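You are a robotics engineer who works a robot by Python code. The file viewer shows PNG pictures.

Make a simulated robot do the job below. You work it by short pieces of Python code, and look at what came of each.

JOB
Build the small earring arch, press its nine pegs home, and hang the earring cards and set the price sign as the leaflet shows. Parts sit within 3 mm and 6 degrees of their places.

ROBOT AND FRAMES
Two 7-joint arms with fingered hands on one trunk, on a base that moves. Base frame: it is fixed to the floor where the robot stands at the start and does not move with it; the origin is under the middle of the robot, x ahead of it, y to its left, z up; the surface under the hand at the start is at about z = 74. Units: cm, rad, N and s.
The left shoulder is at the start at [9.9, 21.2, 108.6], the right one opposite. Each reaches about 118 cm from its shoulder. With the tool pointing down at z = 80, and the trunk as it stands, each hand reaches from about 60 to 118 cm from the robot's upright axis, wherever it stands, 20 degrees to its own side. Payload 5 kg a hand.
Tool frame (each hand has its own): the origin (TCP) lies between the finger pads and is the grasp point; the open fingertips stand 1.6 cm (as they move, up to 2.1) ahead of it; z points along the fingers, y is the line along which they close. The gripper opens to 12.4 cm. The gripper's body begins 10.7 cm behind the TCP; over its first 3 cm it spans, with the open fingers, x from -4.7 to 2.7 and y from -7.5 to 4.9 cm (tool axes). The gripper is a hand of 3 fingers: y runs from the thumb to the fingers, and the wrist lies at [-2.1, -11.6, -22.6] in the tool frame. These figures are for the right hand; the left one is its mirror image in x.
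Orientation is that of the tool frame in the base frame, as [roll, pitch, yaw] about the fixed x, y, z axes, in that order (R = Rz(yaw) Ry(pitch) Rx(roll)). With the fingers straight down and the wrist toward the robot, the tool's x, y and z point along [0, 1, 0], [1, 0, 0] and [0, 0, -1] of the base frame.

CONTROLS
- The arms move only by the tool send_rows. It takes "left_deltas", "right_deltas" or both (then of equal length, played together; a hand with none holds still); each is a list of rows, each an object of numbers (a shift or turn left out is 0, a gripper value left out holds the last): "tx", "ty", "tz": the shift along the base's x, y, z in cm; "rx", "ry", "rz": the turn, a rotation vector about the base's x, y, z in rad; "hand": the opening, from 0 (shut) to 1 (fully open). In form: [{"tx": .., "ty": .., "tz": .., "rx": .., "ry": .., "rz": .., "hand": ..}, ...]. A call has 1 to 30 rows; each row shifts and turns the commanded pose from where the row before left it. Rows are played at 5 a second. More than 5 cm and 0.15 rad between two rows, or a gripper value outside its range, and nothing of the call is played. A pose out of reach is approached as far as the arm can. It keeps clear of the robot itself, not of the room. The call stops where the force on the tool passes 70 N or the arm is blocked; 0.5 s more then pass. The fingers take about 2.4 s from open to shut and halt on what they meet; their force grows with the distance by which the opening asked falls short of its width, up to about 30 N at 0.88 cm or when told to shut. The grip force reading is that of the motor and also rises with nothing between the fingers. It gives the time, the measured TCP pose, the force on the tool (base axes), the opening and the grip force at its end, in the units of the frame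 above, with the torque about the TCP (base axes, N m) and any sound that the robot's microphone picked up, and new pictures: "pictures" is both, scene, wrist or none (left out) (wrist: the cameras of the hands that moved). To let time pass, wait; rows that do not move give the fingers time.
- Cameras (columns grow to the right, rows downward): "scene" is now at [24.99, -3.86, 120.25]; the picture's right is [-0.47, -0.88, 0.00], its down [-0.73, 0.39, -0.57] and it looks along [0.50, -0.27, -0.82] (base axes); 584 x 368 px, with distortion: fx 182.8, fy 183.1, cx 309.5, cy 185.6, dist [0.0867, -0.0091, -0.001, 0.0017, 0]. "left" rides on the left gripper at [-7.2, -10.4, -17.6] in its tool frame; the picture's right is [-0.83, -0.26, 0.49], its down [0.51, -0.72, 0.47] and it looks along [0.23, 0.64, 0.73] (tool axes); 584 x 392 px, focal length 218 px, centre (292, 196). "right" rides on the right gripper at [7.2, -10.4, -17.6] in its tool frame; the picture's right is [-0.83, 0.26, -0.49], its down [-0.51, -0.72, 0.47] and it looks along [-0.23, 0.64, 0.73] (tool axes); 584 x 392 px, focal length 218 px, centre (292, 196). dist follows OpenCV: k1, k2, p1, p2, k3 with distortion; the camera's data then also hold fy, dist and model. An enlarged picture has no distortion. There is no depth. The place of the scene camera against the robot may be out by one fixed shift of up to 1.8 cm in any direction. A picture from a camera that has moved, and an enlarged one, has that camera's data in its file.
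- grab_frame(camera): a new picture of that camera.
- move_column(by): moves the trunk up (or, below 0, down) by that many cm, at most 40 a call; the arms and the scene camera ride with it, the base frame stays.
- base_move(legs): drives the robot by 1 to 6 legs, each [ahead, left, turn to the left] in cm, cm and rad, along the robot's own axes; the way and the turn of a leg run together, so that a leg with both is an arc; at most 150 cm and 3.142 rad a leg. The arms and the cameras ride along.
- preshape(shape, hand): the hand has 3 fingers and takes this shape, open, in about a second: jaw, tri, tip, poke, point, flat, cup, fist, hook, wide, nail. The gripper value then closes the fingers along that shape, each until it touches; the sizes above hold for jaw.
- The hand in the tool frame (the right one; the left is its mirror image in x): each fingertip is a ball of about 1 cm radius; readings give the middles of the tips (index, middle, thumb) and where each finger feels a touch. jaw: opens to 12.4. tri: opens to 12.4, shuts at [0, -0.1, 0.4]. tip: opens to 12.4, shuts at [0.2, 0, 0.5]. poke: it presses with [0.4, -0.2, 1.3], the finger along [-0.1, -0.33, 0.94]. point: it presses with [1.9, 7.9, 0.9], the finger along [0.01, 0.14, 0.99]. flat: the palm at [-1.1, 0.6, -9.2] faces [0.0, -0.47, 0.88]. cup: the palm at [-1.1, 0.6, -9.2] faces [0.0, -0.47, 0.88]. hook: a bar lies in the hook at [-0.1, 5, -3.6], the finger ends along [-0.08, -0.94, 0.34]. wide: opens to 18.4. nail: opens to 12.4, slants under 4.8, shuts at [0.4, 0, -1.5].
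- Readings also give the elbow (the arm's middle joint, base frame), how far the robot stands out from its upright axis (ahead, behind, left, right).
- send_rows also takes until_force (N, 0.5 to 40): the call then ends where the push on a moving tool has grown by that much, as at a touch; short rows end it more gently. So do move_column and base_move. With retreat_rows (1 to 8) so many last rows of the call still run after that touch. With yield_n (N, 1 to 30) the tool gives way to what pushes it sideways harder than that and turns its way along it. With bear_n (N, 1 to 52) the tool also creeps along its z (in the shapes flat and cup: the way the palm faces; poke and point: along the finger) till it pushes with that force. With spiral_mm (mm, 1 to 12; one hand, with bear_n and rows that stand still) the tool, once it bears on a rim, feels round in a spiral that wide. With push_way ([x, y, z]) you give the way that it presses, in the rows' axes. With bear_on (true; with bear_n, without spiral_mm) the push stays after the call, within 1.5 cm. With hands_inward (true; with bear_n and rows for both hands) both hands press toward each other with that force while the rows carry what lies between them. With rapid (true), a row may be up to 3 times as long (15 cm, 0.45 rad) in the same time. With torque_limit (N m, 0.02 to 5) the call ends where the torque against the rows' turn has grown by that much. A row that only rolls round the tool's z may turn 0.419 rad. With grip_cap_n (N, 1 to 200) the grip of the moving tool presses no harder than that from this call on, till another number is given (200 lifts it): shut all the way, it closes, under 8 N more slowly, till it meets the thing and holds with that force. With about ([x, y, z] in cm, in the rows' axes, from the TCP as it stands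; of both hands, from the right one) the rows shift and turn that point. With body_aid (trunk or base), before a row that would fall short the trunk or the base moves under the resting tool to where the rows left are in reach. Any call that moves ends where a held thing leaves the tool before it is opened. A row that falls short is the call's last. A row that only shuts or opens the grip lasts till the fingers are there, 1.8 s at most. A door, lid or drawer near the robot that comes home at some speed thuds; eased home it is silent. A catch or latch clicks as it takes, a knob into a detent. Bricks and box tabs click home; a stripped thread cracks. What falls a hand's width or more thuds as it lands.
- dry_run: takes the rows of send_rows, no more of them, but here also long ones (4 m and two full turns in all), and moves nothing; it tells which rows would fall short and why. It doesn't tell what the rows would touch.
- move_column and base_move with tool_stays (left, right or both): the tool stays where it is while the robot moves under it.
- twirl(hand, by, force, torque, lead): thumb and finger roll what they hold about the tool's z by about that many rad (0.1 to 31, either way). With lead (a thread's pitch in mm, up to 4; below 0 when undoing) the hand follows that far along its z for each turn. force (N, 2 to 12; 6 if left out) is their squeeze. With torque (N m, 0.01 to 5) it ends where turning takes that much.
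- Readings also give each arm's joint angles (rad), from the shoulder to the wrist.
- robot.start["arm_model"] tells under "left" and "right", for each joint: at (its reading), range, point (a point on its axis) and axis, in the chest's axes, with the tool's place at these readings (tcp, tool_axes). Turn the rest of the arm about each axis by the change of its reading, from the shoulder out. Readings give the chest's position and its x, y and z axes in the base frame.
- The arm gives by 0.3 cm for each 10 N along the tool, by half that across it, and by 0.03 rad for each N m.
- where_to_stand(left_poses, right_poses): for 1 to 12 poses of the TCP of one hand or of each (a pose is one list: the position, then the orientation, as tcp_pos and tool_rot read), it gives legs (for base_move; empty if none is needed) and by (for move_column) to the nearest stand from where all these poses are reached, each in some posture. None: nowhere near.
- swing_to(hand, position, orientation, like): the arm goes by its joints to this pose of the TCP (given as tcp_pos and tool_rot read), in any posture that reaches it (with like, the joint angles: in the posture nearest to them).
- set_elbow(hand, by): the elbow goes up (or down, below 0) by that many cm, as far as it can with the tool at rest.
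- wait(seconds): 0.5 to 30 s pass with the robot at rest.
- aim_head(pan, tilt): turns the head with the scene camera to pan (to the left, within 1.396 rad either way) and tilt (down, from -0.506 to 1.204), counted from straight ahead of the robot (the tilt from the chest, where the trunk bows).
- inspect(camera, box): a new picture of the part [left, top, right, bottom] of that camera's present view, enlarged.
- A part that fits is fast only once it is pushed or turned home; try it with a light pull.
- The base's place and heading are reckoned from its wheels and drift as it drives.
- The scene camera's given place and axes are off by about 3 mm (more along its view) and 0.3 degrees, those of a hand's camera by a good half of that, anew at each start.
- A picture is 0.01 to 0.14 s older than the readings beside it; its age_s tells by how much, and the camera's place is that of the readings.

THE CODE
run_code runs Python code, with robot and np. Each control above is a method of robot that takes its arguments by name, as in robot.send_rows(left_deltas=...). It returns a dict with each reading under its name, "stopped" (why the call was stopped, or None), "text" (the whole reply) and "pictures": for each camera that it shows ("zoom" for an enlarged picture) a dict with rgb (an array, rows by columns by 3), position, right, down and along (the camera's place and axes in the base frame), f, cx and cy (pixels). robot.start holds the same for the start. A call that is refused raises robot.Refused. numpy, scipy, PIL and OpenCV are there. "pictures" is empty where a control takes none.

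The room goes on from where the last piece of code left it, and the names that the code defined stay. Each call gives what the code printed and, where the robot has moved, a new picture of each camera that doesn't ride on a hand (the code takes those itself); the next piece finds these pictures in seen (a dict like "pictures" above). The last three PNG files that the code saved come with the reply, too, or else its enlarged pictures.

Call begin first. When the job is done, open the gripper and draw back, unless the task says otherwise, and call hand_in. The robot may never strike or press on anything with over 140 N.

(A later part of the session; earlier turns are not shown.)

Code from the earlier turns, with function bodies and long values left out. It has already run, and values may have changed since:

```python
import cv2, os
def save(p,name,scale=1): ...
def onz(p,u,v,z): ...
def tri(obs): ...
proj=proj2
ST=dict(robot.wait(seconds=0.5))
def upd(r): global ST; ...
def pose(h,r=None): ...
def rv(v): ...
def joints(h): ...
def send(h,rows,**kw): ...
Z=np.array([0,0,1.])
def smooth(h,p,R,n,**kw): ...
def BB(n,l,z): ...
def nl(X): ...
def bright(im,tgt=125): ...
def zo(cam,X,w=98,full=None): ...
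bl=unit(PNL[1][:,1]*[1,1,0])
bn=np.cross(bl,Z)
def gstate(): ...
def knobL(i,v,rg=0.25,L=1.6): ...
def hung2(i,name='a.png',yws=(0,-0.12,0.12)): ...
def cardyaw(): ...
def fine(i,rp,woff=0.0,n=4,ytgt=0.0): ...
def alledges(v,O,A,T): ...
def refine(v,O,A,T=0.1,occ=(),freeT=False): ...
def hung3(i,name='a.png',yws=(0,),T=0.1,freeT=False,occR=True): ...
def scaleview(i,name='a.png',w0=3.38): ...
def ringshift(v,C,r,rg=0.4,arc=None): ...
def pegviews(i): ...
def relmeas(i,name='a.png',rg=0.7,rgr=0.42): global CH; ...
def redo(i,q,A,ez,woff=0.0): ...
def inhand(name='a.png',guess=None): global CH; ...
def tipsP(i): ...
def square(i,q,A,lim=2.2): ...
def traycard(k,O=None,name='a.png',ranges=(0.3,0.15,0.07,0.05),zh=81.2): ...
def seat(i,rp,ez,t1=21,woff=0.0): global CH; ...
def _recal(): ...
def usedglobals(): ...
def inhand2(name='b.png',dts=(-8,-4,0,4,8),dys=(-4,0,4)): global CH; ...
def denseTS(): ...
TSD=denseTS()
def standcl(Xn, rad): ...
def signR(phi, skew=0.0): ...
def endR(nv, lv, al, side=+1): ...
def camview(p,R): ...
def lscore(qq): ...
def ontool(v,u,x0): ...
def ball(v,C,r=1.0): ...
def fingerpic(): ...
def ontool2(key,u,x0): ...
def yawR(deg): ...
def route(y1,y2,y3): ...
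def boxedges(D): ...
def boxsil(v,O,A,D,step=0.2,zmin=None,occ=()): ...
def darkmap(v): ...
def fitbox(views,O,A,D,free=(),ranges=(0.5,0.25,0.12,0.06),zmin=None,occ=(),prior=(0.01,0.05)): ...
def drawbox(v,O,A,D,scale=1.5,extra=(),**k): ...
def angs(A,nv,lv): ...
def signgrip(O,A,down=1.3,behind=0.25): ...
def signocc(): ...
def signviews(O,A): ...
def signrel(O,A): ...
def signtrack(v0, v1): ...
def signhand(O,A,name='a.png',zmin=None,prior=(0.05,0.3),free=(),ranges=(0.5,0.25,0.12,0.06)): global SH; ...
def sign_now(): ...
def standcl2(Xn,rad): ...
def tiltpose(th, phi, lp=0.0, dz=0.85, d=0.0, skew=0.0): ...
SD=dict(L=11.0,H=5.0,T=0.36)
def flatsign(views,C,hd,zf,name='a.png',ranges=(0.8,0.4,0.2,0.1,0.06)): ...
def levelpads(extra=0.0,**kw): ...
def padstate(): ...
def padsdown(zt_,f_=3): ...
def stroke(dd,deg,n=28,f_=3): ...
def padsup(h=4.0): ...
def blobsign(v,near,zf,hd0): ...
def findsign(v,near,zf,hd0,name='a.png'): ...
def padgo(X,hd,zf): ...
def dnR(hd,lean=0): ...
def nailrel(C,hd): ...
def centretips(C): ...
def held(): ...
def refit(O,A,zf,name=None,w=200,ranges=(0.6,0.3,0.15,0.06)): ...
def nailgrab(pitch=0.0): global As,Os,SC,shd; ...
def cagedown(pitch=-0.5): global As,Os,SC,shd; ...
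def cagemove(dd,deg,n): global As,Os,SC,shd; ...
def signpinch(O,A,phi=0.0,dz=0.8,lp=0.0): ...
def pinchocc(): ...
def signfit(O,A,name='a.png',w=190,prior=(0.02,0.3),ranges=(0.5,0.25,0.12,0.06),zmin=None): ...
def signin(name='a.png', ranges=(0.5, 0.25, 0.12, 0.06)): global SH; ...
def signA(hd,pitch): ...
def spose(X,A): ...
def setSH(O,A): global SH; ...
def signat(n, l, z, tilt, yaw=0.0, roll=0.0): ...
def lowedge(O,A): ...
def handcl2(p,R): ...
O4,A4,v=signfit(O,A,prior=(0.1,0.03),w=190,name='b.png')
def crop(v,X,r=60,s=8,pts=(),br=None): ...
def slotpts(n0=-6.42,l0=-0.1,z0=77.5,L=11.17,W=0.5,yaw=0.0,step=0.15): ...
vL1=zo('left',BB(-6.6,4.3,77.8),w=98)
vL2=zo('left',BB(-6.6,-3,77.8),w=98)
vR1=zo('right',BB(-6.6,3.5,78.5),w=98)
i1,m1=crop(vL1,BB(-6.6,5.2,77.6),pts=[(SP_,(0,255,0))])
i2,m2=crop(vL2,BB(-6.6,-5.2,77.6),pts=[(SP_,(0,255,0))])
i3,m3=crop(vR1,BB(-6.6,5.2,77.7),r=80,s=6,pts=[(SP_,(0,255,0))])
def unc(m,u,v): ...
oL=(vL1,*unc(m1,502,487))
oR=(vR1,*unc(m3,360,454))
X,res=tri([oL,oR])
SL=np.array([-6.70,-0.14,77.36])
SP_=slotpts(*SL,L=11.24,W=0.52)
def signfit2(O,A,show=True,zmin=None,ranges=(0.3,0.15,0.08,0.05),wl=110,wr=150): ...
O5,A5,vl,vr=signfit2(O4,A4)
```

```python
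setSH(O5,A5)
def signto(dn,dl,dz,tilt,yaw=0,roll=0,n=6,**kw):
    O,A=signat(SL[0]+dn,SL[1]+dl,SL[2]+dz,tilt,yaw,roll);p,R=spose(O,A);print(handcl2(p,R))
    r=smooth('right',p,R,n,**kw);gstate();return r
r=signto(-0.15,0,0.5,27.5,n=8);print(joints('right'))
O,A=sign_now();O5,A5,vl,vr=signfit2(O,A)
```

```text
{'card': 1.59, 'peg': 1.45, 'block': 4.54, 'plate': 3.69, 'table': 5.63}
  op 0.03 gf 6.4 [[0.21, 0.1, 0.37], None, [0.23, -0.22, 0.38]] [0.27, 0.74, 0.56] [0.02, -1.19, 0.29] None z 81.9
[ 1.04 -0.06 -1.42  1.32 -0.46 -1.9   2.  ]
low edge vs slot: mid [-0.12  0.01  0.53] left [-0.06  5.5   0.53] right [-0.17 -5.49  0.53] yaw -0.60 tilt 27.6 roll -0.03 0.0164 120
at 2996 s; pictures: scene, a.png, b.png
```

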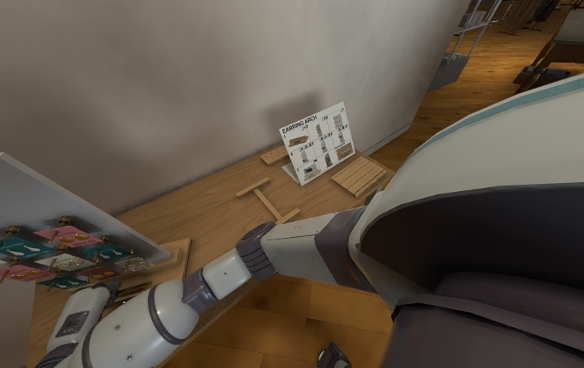

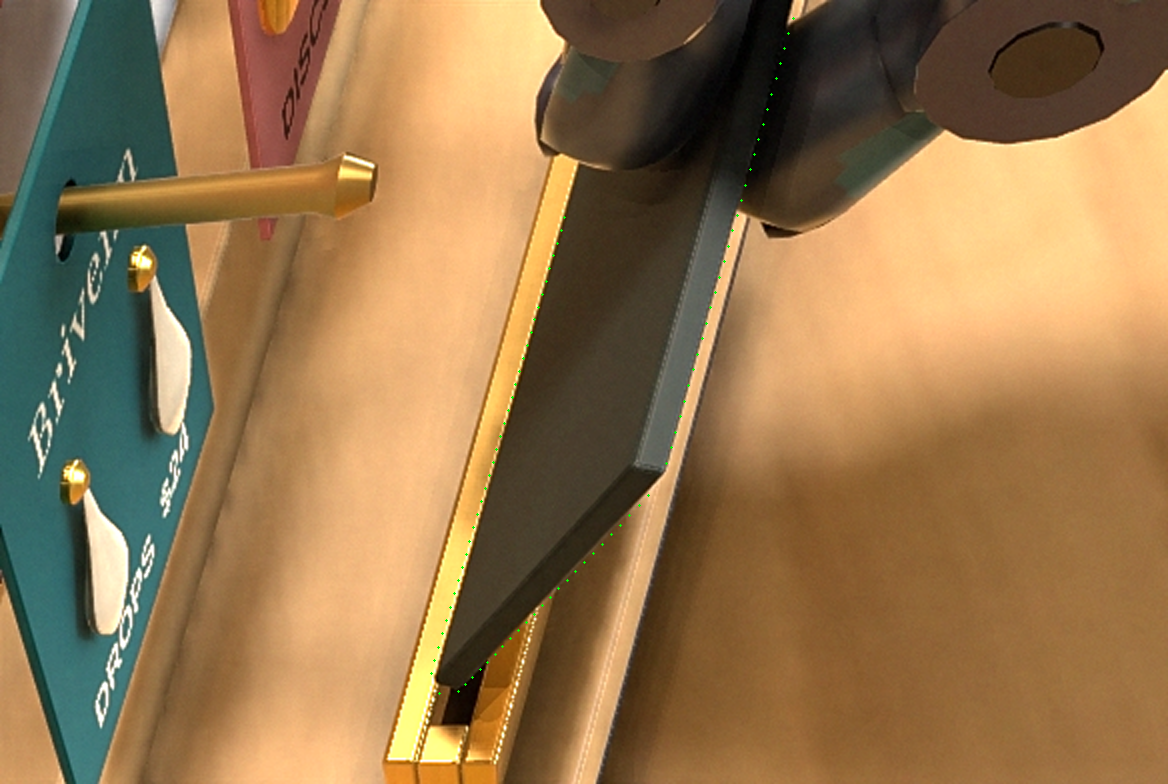

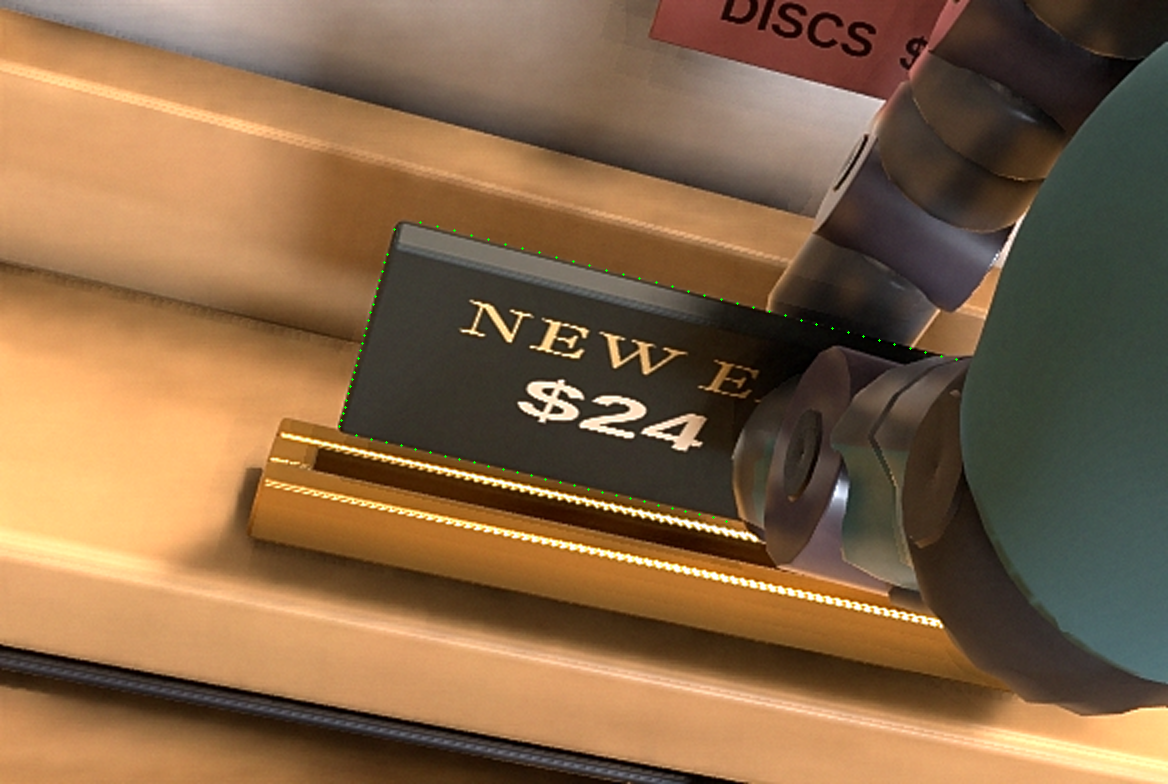

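```python
def signpts(O,A,step=0.12):
    P=[]
    for a_,b_,n1,n2 in boxedges(SD):
        L_=np.linalg.norm(b_-a_);P+=[a_+(b_-a_)*t for t in np.linspace(0,1,max(2,int(L_/step)))]
    return np.array(P)@A.T+O
def corner(O,A,r=60,s=8):
    global vL1,vR1,m1,m3
    vL1=zo('left',BB(-6.8,4.3,77.8),w=98);vR1=zo('right',BB(-6.7,3.5,78.0),w=98);P=signpts(O,A)
    i1,m1=crop(vL1,BB(-6.8,5.0,77.6),r=r,s=s,pts=[(SP_,(0,255,0)),(P,(255,0,0))],br=120);i3,m3=crop(vR1,BB(-6.7,5.0,77.6),r=80,s=6,pts=[(SP_,(0,255,0)),(P,(255,0,0))],br=120)
    save(i1,'a.png');save(i3,'b.png')
corner(O5,A5)
```

```text
at 2996 s; pictures: a.png, b.png
```

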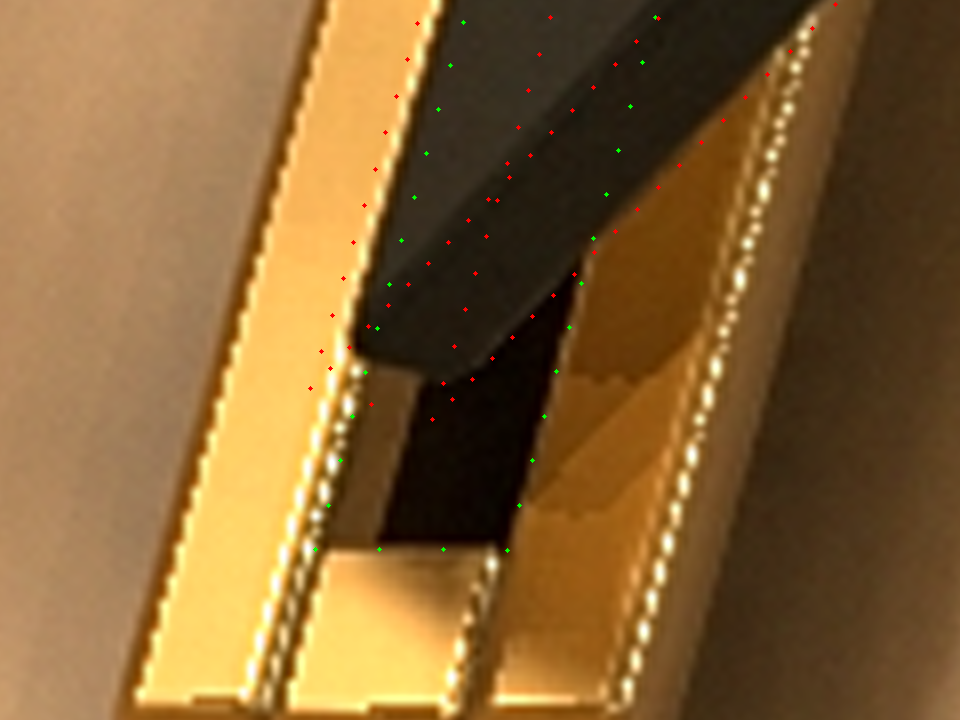

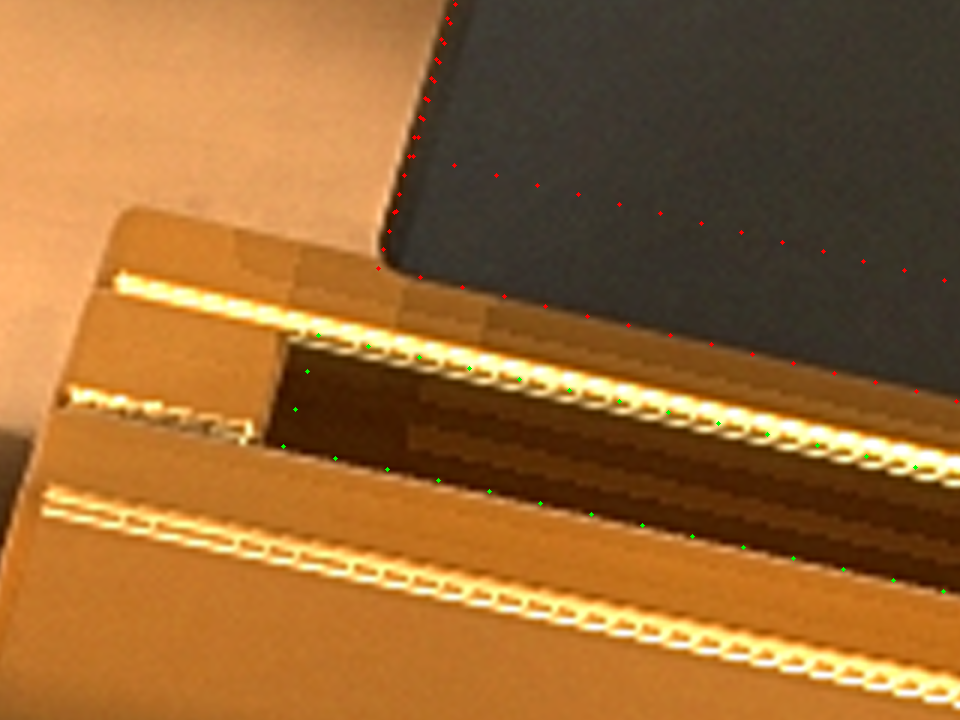

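```python
def mv(dn=0,dl=0,dz=0,n=4,**kw):
    pp,RR=pose('right');r=smooth('right',pp+bn*dn+bl*dl+Z*dz,RR,n,**kw);return r
def fsay():
    r=upd(robot.wait(seconds=0.5));F=np.array(ST['right_mean force']);print('  F nlz',np.round([F@bn,F@bl,F[2]],2),'tcp',nl(pose('right')[0]).round(2),'gf',ST['right_grip_force'],held())
setSH(O5,A5);fsay()
r=signto(-0.15,0.06,0.05,27.5,yaw=0,n=5,until_force=2);fsay()
O,A=sign_now();O5,A5,vl,vr=signfit2(O,A,show=False);corner(O5,A5);save(drawbox(vl,O5,A5,SD,2,occ=pinchocc()),'c.png')
```

```text
F nlz [-0.19 -0.24 -0.08] tcp [-8.63 -0.52 81.9 ] gf 6.7 True
{'card': 1.63, 'peg': 1.67, 'block': 4.47, 'plate': 3.37, 'table': 5.28}
  op 0.03 gf 7.1 [[0.15, 0.12, 0.45], None, [0.21, -0.26, 0.37]] [0.27, 0.74, 0.56] [0.02, -1.19, 0.29] None z 81.23
  F nlz [-0.38 -0.08 -0.28] tcp [-8.75 -0.48 81.24] gf 7.3 True
low edge vs slot: mid [-0.24  0.04 -0.02] left [-0.29  5.54 -0.02] right [-0.2  -5.46 -0.03] yaw 0.46 tilt 27.6 roll 0.08 0.0068 143
at 2998 s; pictures: scene, a.png, b.png, c.png
```

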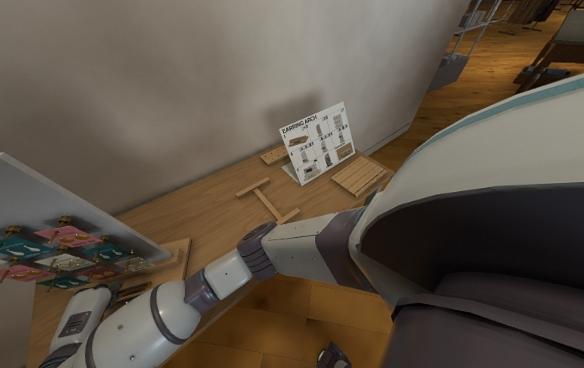

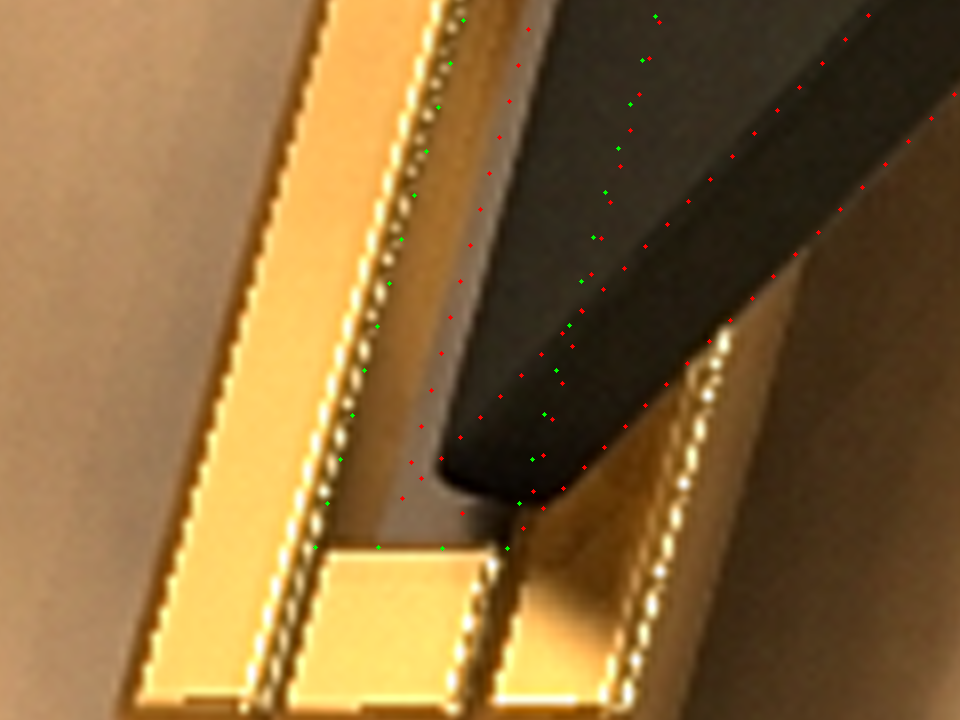

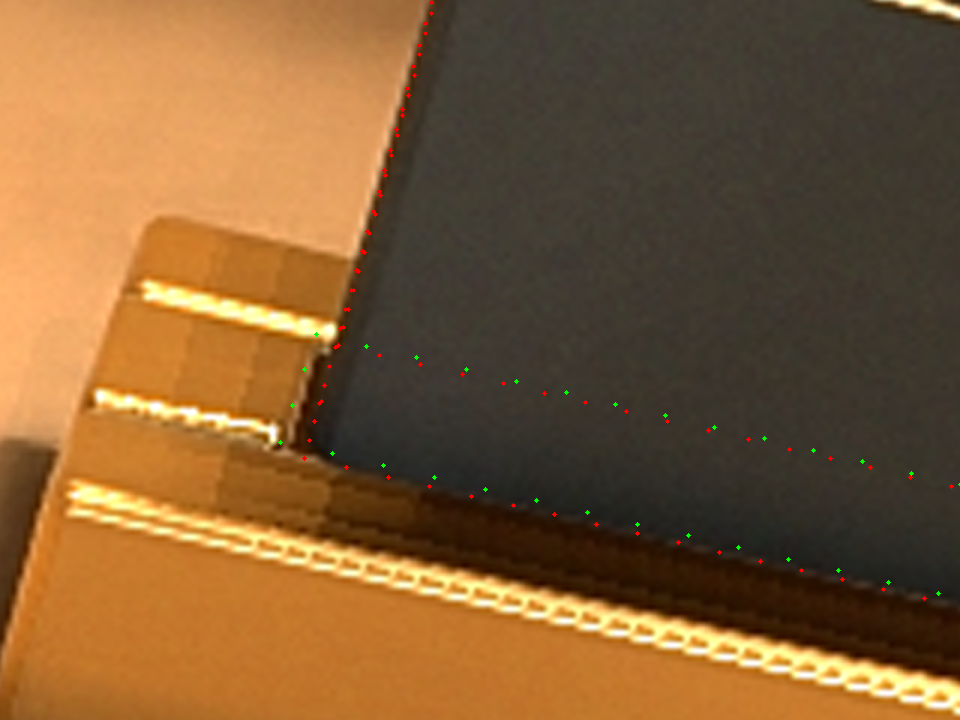

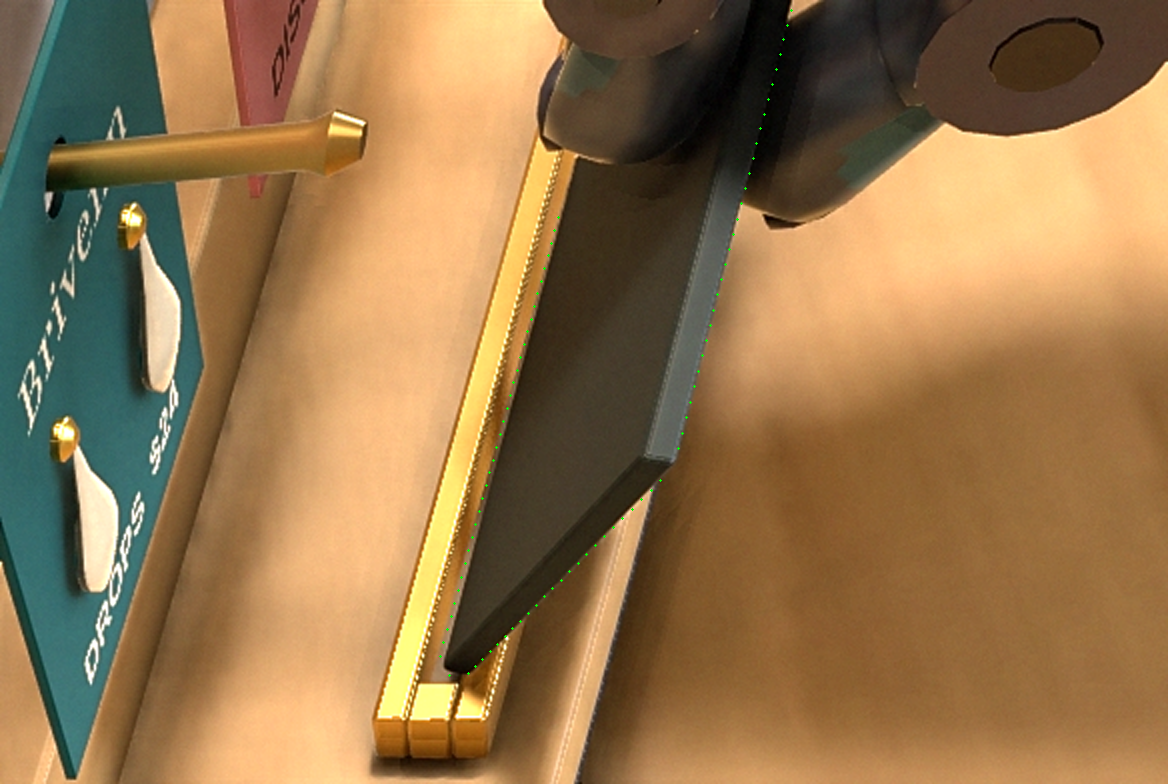

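```python
r=mv(dn=0.16,dl=-0.01,dz=-0.15,n=3,until_force=2);fsay()
O,A=sign_now();print(lowedge(O,A)-SL)
r=mv(dn=0.08,dz=-0.2,n=3,until_force=2);fsay()
O,A=sign_now();print(lowedge(O,A)-SL)
O5,A5,vl,vr=signfit2(O,A,show=False,zmin=77.6);corner(O5,A5);save(drawbox(vl,O5,A5,SD,2,occ=pinchocc()),'c.png')
```

```text
F nlz [-0.09 -0.33 -0.02] tcp [-8.47 -0.55 81.18] gf 7.3 True
[ 0.01  0.02 -0.19]
  F nlz [ 0.13  0.18 -0.33] tcp [-8.39 -0.57 81.01] gf 6.9 True
[ 0.09  0.   -0.36]
low edge vs slot: mid [ 0.04 -0.03 -0.43] left [ 0.02  5.47 -0.39] right [ 0.06 -5.53 -0.47] yaw 0.20 tilt 25.8 roll 0.41 0.0033 89
at 3001 s; pictures: scene, a.png, b.png, c.png
```

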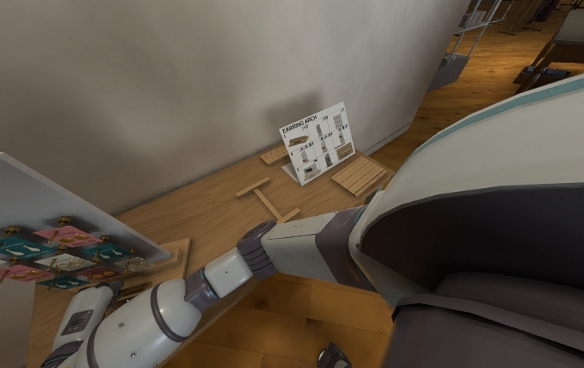

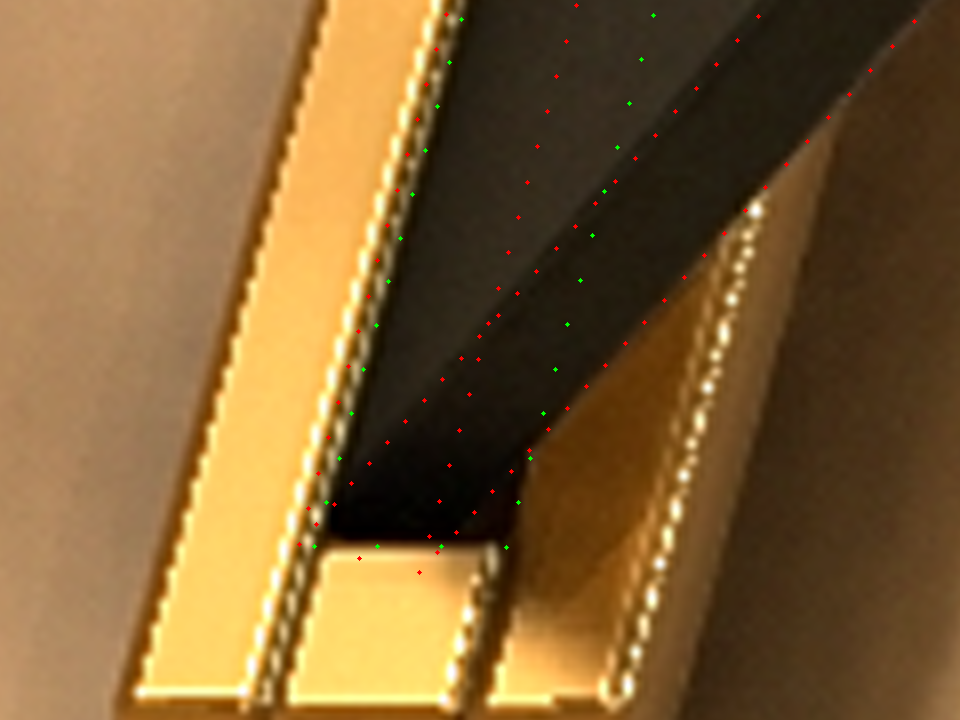

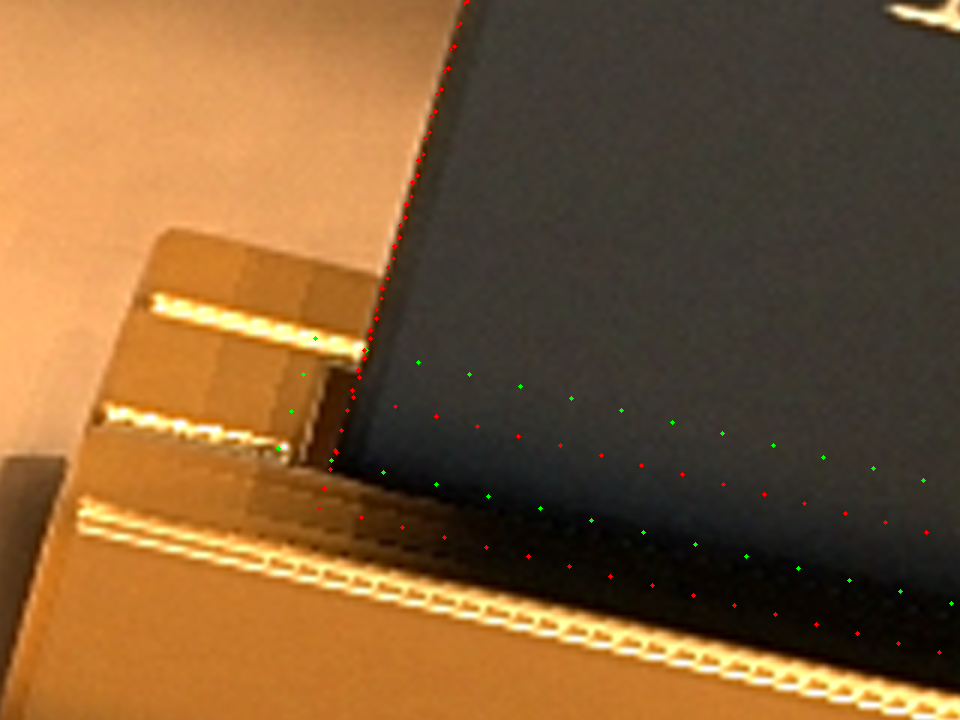

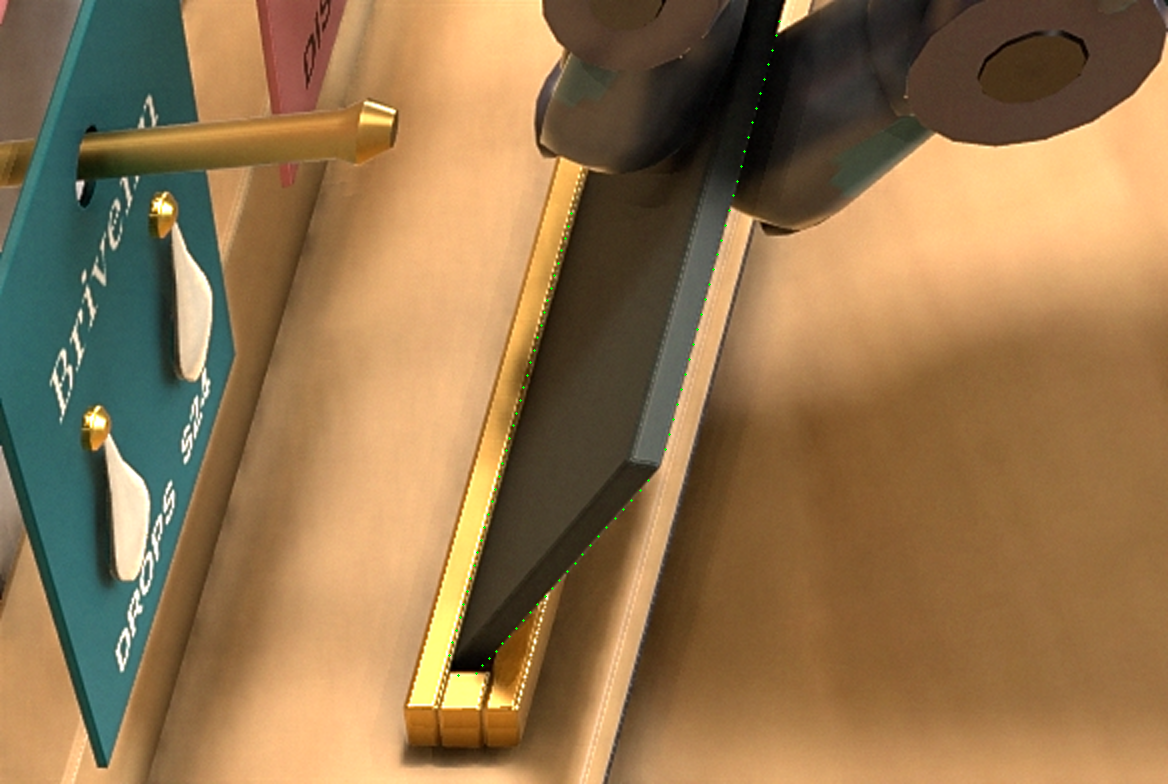

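```python
pp,RR=pose('right');print(handcl2(pp,RR));signrel(O5,A5)
X=TSD[:,:3]@RR.T+pp;Xn=np.array([nl(x) for x in X]);k=np.argsort(-(Xn[:,0]+TSD[:,3]))[:12];print(np.c_[Xn[k],TSD[k,3],TSD[k,:3]].round(2))
vl=zo('left',BB(-7,0,86),w=150)
KN=np.array([BB(-6.9,l_,90.35) for l_ in(-7.8,0,7.8)])
im=cv2.resize(bright(vl['rgb'],115),None,fx=2,fy=2,interpolation=cv2.INTER_CUBIC)
for u in proj(vl,KN)*2: cv2.circle(im,(int(u[0]),int(u[1])),3,(255,0,0),-1)
for u in proj(vl,np.array([BB(-4.2,l_,z_) for l_ in(-2.8,2.8) for z_ in np.arange(83.85,91.5,0.3)]))*2: cv2.circle(im,(int(u[0]),int(u[1])),1,(0,0,255),-1)
for j in k:
    u=proj(vl,X[j])[0]*2;cv2.circle(im,(int(u[0]),int(u[1])),int(2*TSD[j,3]*vl['f']/((X[j]-vl['position'])@vl['along'])),(0,255,0),1)
save(im,'a.png')
```

```text
{'card': 1.41, 'peg': 1.64, 'block': 4.11, 'plate': 2.91, 'table': 4.87}
  tips [[-0.89, -0.1, -1.11], [-0.96, -0.1, 1.09]] touch [[-1.01, -0.17, -0.37], None, [-0.94, -0.1, 0.05]]
[[-6.98 -3.56 85.73  1.2  -1.65  4.1  -3.7 ]
 [-7.14 -0.31 81.15  1.    0.34  1.08  0.6 ]
 [-7.19 -0.44 82.19  1.02  0.47  1.59 -0.3 ]
 [-7.24 -0.57 83.22  1.05  0.6   2.1  -1.2 ]
 [-7.41 -0.65 84.06  1.05  0.72  2.4  -2.  ]
 [-7.57 -3.73 86.59  1.2  -1.62  4.07 -4.75]
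 [-7.58 -0.73 84.9   1.05  0.85  2.7  -2.8 ]
 [-7.77 -3.34 85.33  1.12 -1.58  3.2  -3.75]
 [-7.74 -0.8  85.69  1.08  0.98  2.98 -3.55]
 [-7.91 -0.87 86.48  1.1   1.1   3.25 -4.3 ]
 [-8.15 -3.9  87.45  1.2  -1.6   4.05 -5.8 ]
 [-8.31 -1.   87.35  1.12  1.18  3.38 -5.25]]
at 3001 s; pictures: a.png
```

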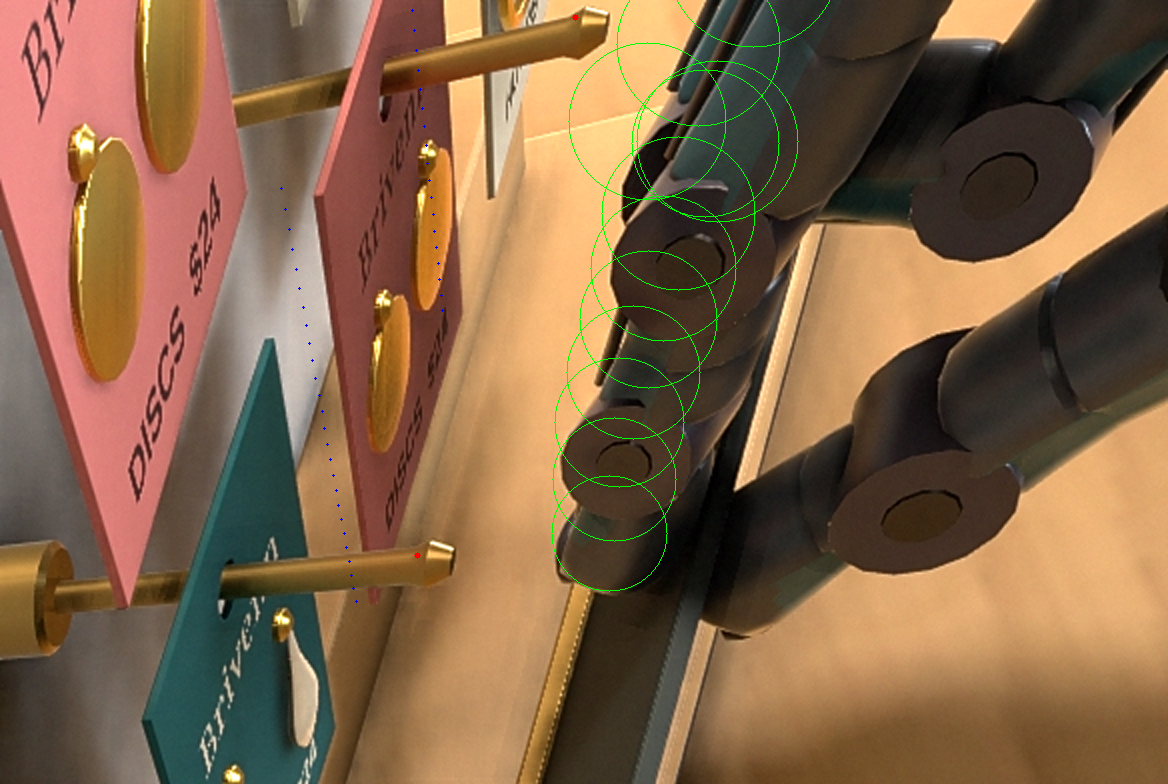

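```python
def refit(O,A,dtilt=0,dz=0,name='a.png'):
    # predict by turning about the mouth, then fit
    C_=BB(*SL);Rt=rv(bl*np.radians(-dtilt)*np.sign(np.cross(bl,Z)@bn));O=C_+Rt@(O-C_)+Z*dz;A=Rt@A
    O2,A2,vl,vr=signfit2(O,A,show=False,zmin=77.65,ranges=(0.4,0.2,0.1,0.05))
    save(np.hstack([drawbox(vl,O2,A2,SD,1.3,occ=pinchocc(),zmin=77.65),drawbox(vr,O2,A2,SD,1.3,occ=pinchocc(),zmin=77.65)]),name);return O2,A2
r=mv(dn=0.4,dz=0.0,n=4,until_force=2);fsay();gstate()
O5,A5=refit(O5,A5,-6);signrel(O5,A5);print(handcl2(*pose('right')))
```

```text
F nlz [-0.32 -0.03 -0.32] tcp [-8.07 -0.47 81.  ] gf 6.7 True
  op 0.02 gf 6.7 [[0.31, 0.16, 0.39], None, [0.1, -0.17, 0.49]] [0.28, 0.83, 0.59] [0.02, -1.19, 0.29] [-0.28, 0.15, -0.32] z 81.0
low edge vs slot: mid [ 0.07  0.13 -0.47] left [ 0.05  5.63 -0.41] right [ 0.1  -5.37 -0.54] yaw 0.22 tilt 21.1 roll 0.67 0.0033 82
  tips [[-1.0, -0.17, -0.91], [-1.12, -0.14, 1.14]] touch [[-0.92, -0.06, -0.23], None, [-1.12, -0.19, 0.1]]
{'card': 1.07, 'peg': 1.35, 'block': 3.8, 'plate': 2.81, 'table': 4.86}
at 3003 s; pictures: scene, a.png
```

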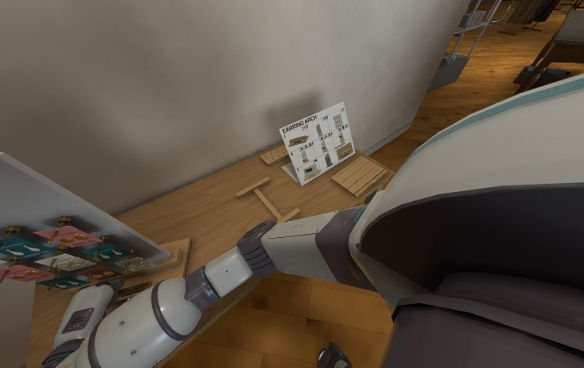

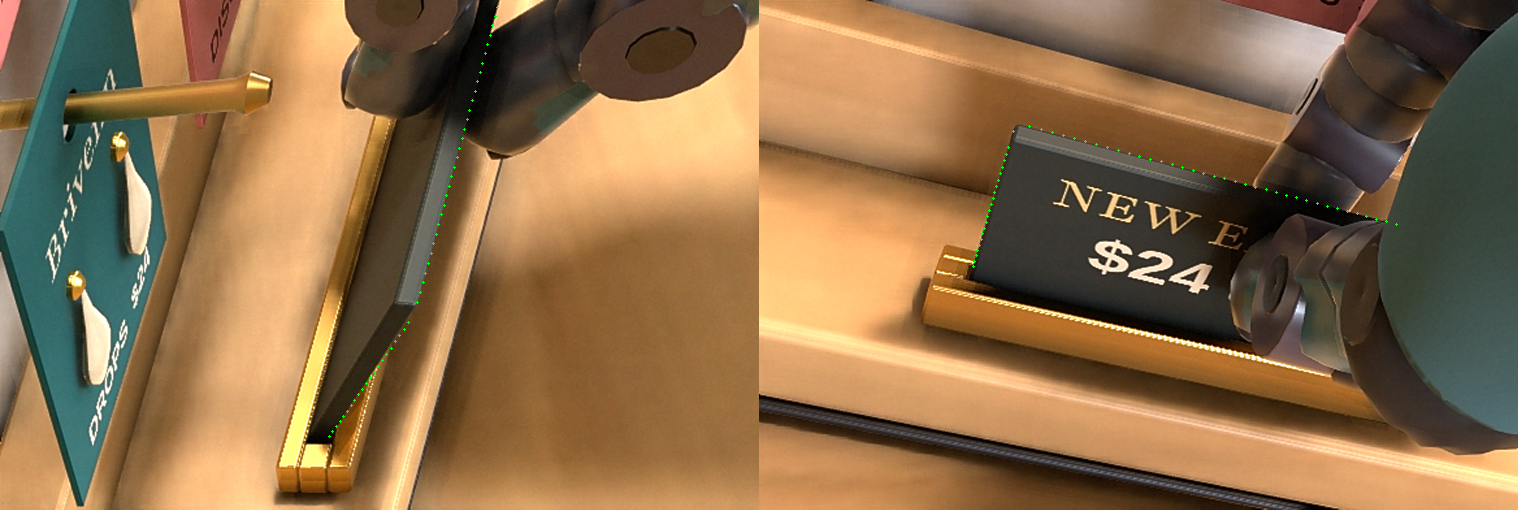

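```python
r=mv(dn=0.33,dz=-0.12,n=4,until_force=2);fsay();gstate()
O5,A5=refit(O5,A5,-5,-0.2);signrel(O5,A5);print(handcl2(*pose('right')))
vl=zo('left',BB(-7,0,86),w=150);save(cv2.resize(bright(vl['rgb'],115),None,fx=1.5,fy=1.5,interpolation=cv2.INTER_CUBIC),'b.png')
```

```text
F nlz [-1.21  0.31  0.45] tcp [-7.82 -0.5  80.92] gf 6.9 True
  op 0.02 gf 6.9 [[0.25, 0.2, 0.27], None, [0.09, -0.24, 0.56]] [0.28, 0.83, 0.59] [0.02, -1.19, 0.29] [-0.84, 0.93, 0.45] z 80.92
low edge vs slot: mid [-0.01  0.   -0.74] left [-0.03  5.5  -0.74] right [ 0.01 -5.5  -0.75] yaw 0.17 tilt 15.2 roll 0.08 0.0017 87
  tips [[-0.82, -0.12, -0.87], [-1.14, -0.08, 1.16]] touch [[-0.7, -0.1, -0.18], None, [-1.12, -0.12, 0.17]]
{'card': 0.87, 'peg': 1.21, 'block': 3.54, 'plate': 2.68, 'table': 4.78}
at 3004 s; pictures: scene, a.png, b.png
```

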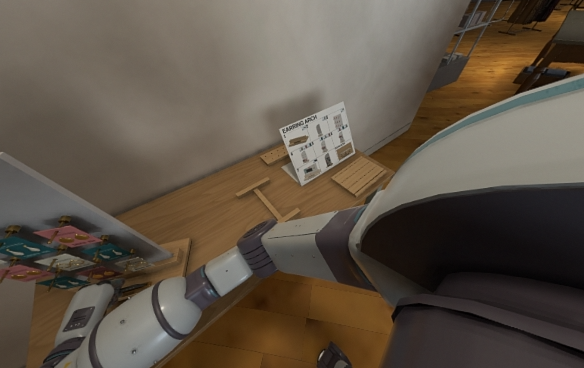

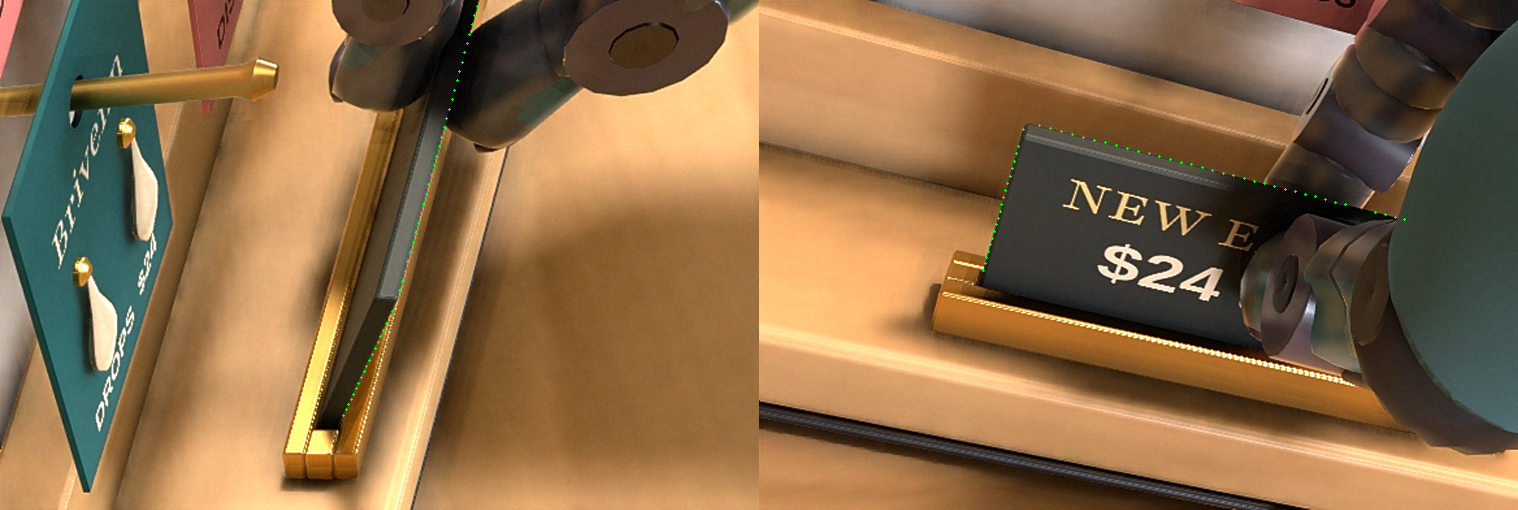

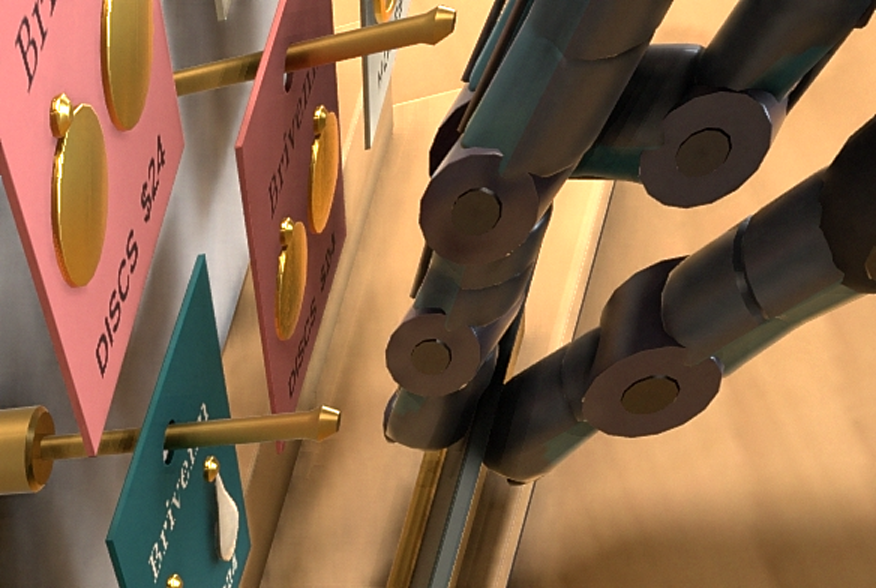

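```python
r=mv(dn=0.3,dz=-0.05,n=3,until_force=2.5);fsay()
r=mv(dn=0.08,dz=-0.25,n=3,until_force=2.5);fsay();gstate()
O5,A5=refit(O5,A5,-5,-0.3);signrel(O5,A5);print(handcl2(*pose('right')))
vl=zo('left',BB(-7,0,86),w=150);save(cv2.resize(bright(vl['rgb'],115),None,fx=1.5,fy=1.5,interpolation=cv2.INTER_CUBIC),'b.png')
```

```text
F nlz [-1.39 -0.15 -0.07] tcp [-7.58 -0.47 80.97] gf 7.1 True
STOP: stopped in row 3 (right hand): the force on the tool changed by as much as was asked; the commanded pose now lies on the row's line, as far along as the tool got
  F nlz [-1.66  0.7  -0.08] tcp [-7.4  -0.54 80.7 ] gf 6.0 True
  op 0.1 gf 6.0 [[0.23, 0.26, 0.02], None, [0.13, -0.3, 0.64]] [0.29, 0.9, 0.46] [-0.03, -1.13, 0.3] [-1.0, 1.5, -0.08] z 80.7
low edge vs slot: mid [-0.03 -0.03 -1.08] left [-0.03  5.47 -1.09] right [-0.04 -5.53 -1.07] yaw -0.02 tilt 10.4 roll -0.08 0.0074 110
  tips [[-0.57, -0.16, -0.99], [-1.2, -0.16, 0.97]] touch [[-0.41, -0.19, -0.23], None, [-1.19, -0.08, 0.06]]
{'card': 0.53, 'peg': 1.0, 'block': 3.08, 'plate': 2.42, 'table': 4.56}
at 3008 s; pictures: scene, a.png, b.png
```

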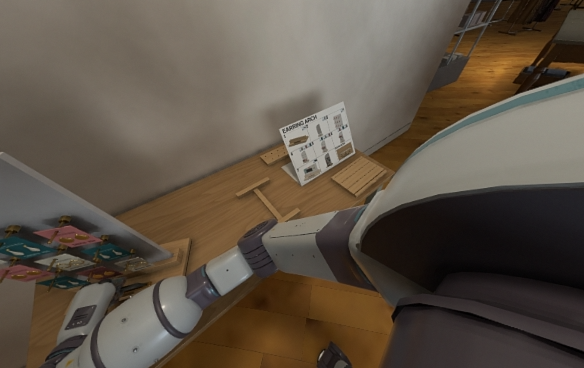

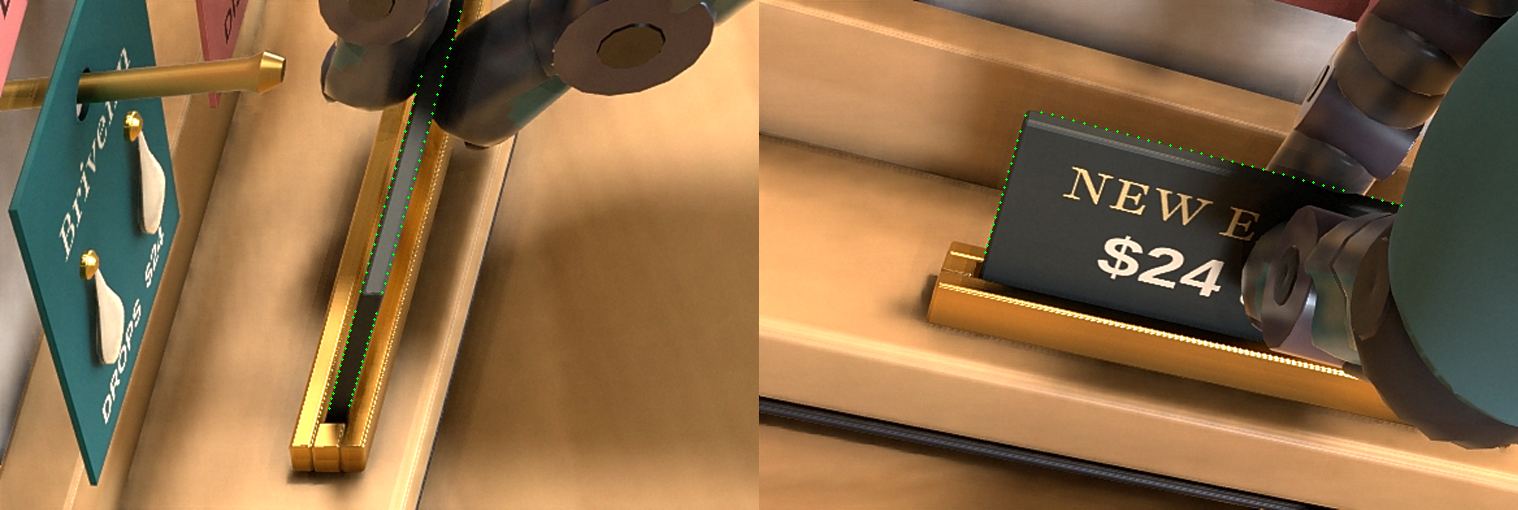

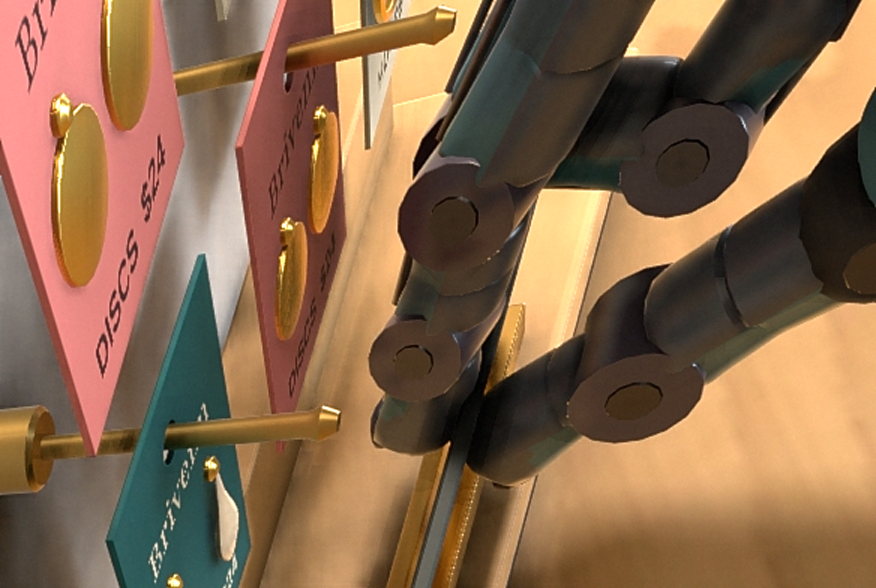

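```python
r=send('right',[dict(hand=0.08),dict()]);print(r['text'][:300]);gstate()
if ST['right_opening']<0.5: r=send('right',[dict(hand=0.08),dict()]);gstate()
fsay()
O5,A5=refit(O5,A5,0,0);signrel(O5,A5)
vl=zo('left',BB(-7,0,86),w=150);save(cv2.resize(bright(vl['rgb'],115),None,fx=1.5,fy=1.5,interpolation=cv2.INTER_CUBIC),'b.png')
```

```text
t: 3009.4
left_tcp_pos: [72.56, 41.96, 91.02]
left_tool_rot: [-2.957, -0.107, 0.219]
left_wrist_force: [0.3, -0.5, 0.5]
left_mean force: [0.01, 0.03, -0.08]
left_moment: [-0.03, 0.0, 0.01]
left_opening: 3.49
left_grip_force: 0.1
left_shape: jaw
left_fingertips: [[-0.76, 2.76, 0.48], [1.6, 2.88, 0.49
  op 1.02 gf 0.0 None [0.28, 1.46, 0.43] [-0.05, -1.51, 0.28] [-0.19, 0.35, 0.25] z 80.72
  F nlz [-0.05  0.13 -0.2 ] tcp [-7.36 -0.62 80.72] gf 0.1 False
low edge vs slot: mid [-0.07 -0.05 -1.18] left [-0.07  5.45 -1.19] right [-0.07 -5.55 -1.17] yaw 0.01 tilt 7.7 roll -0.09 0.0029 95
  tips [[-0.16, -0.33, -1.37], [-1.27, -0.17, 1.41]] touch []
at 3010 s; pictures: scene, a.png, b.png
```

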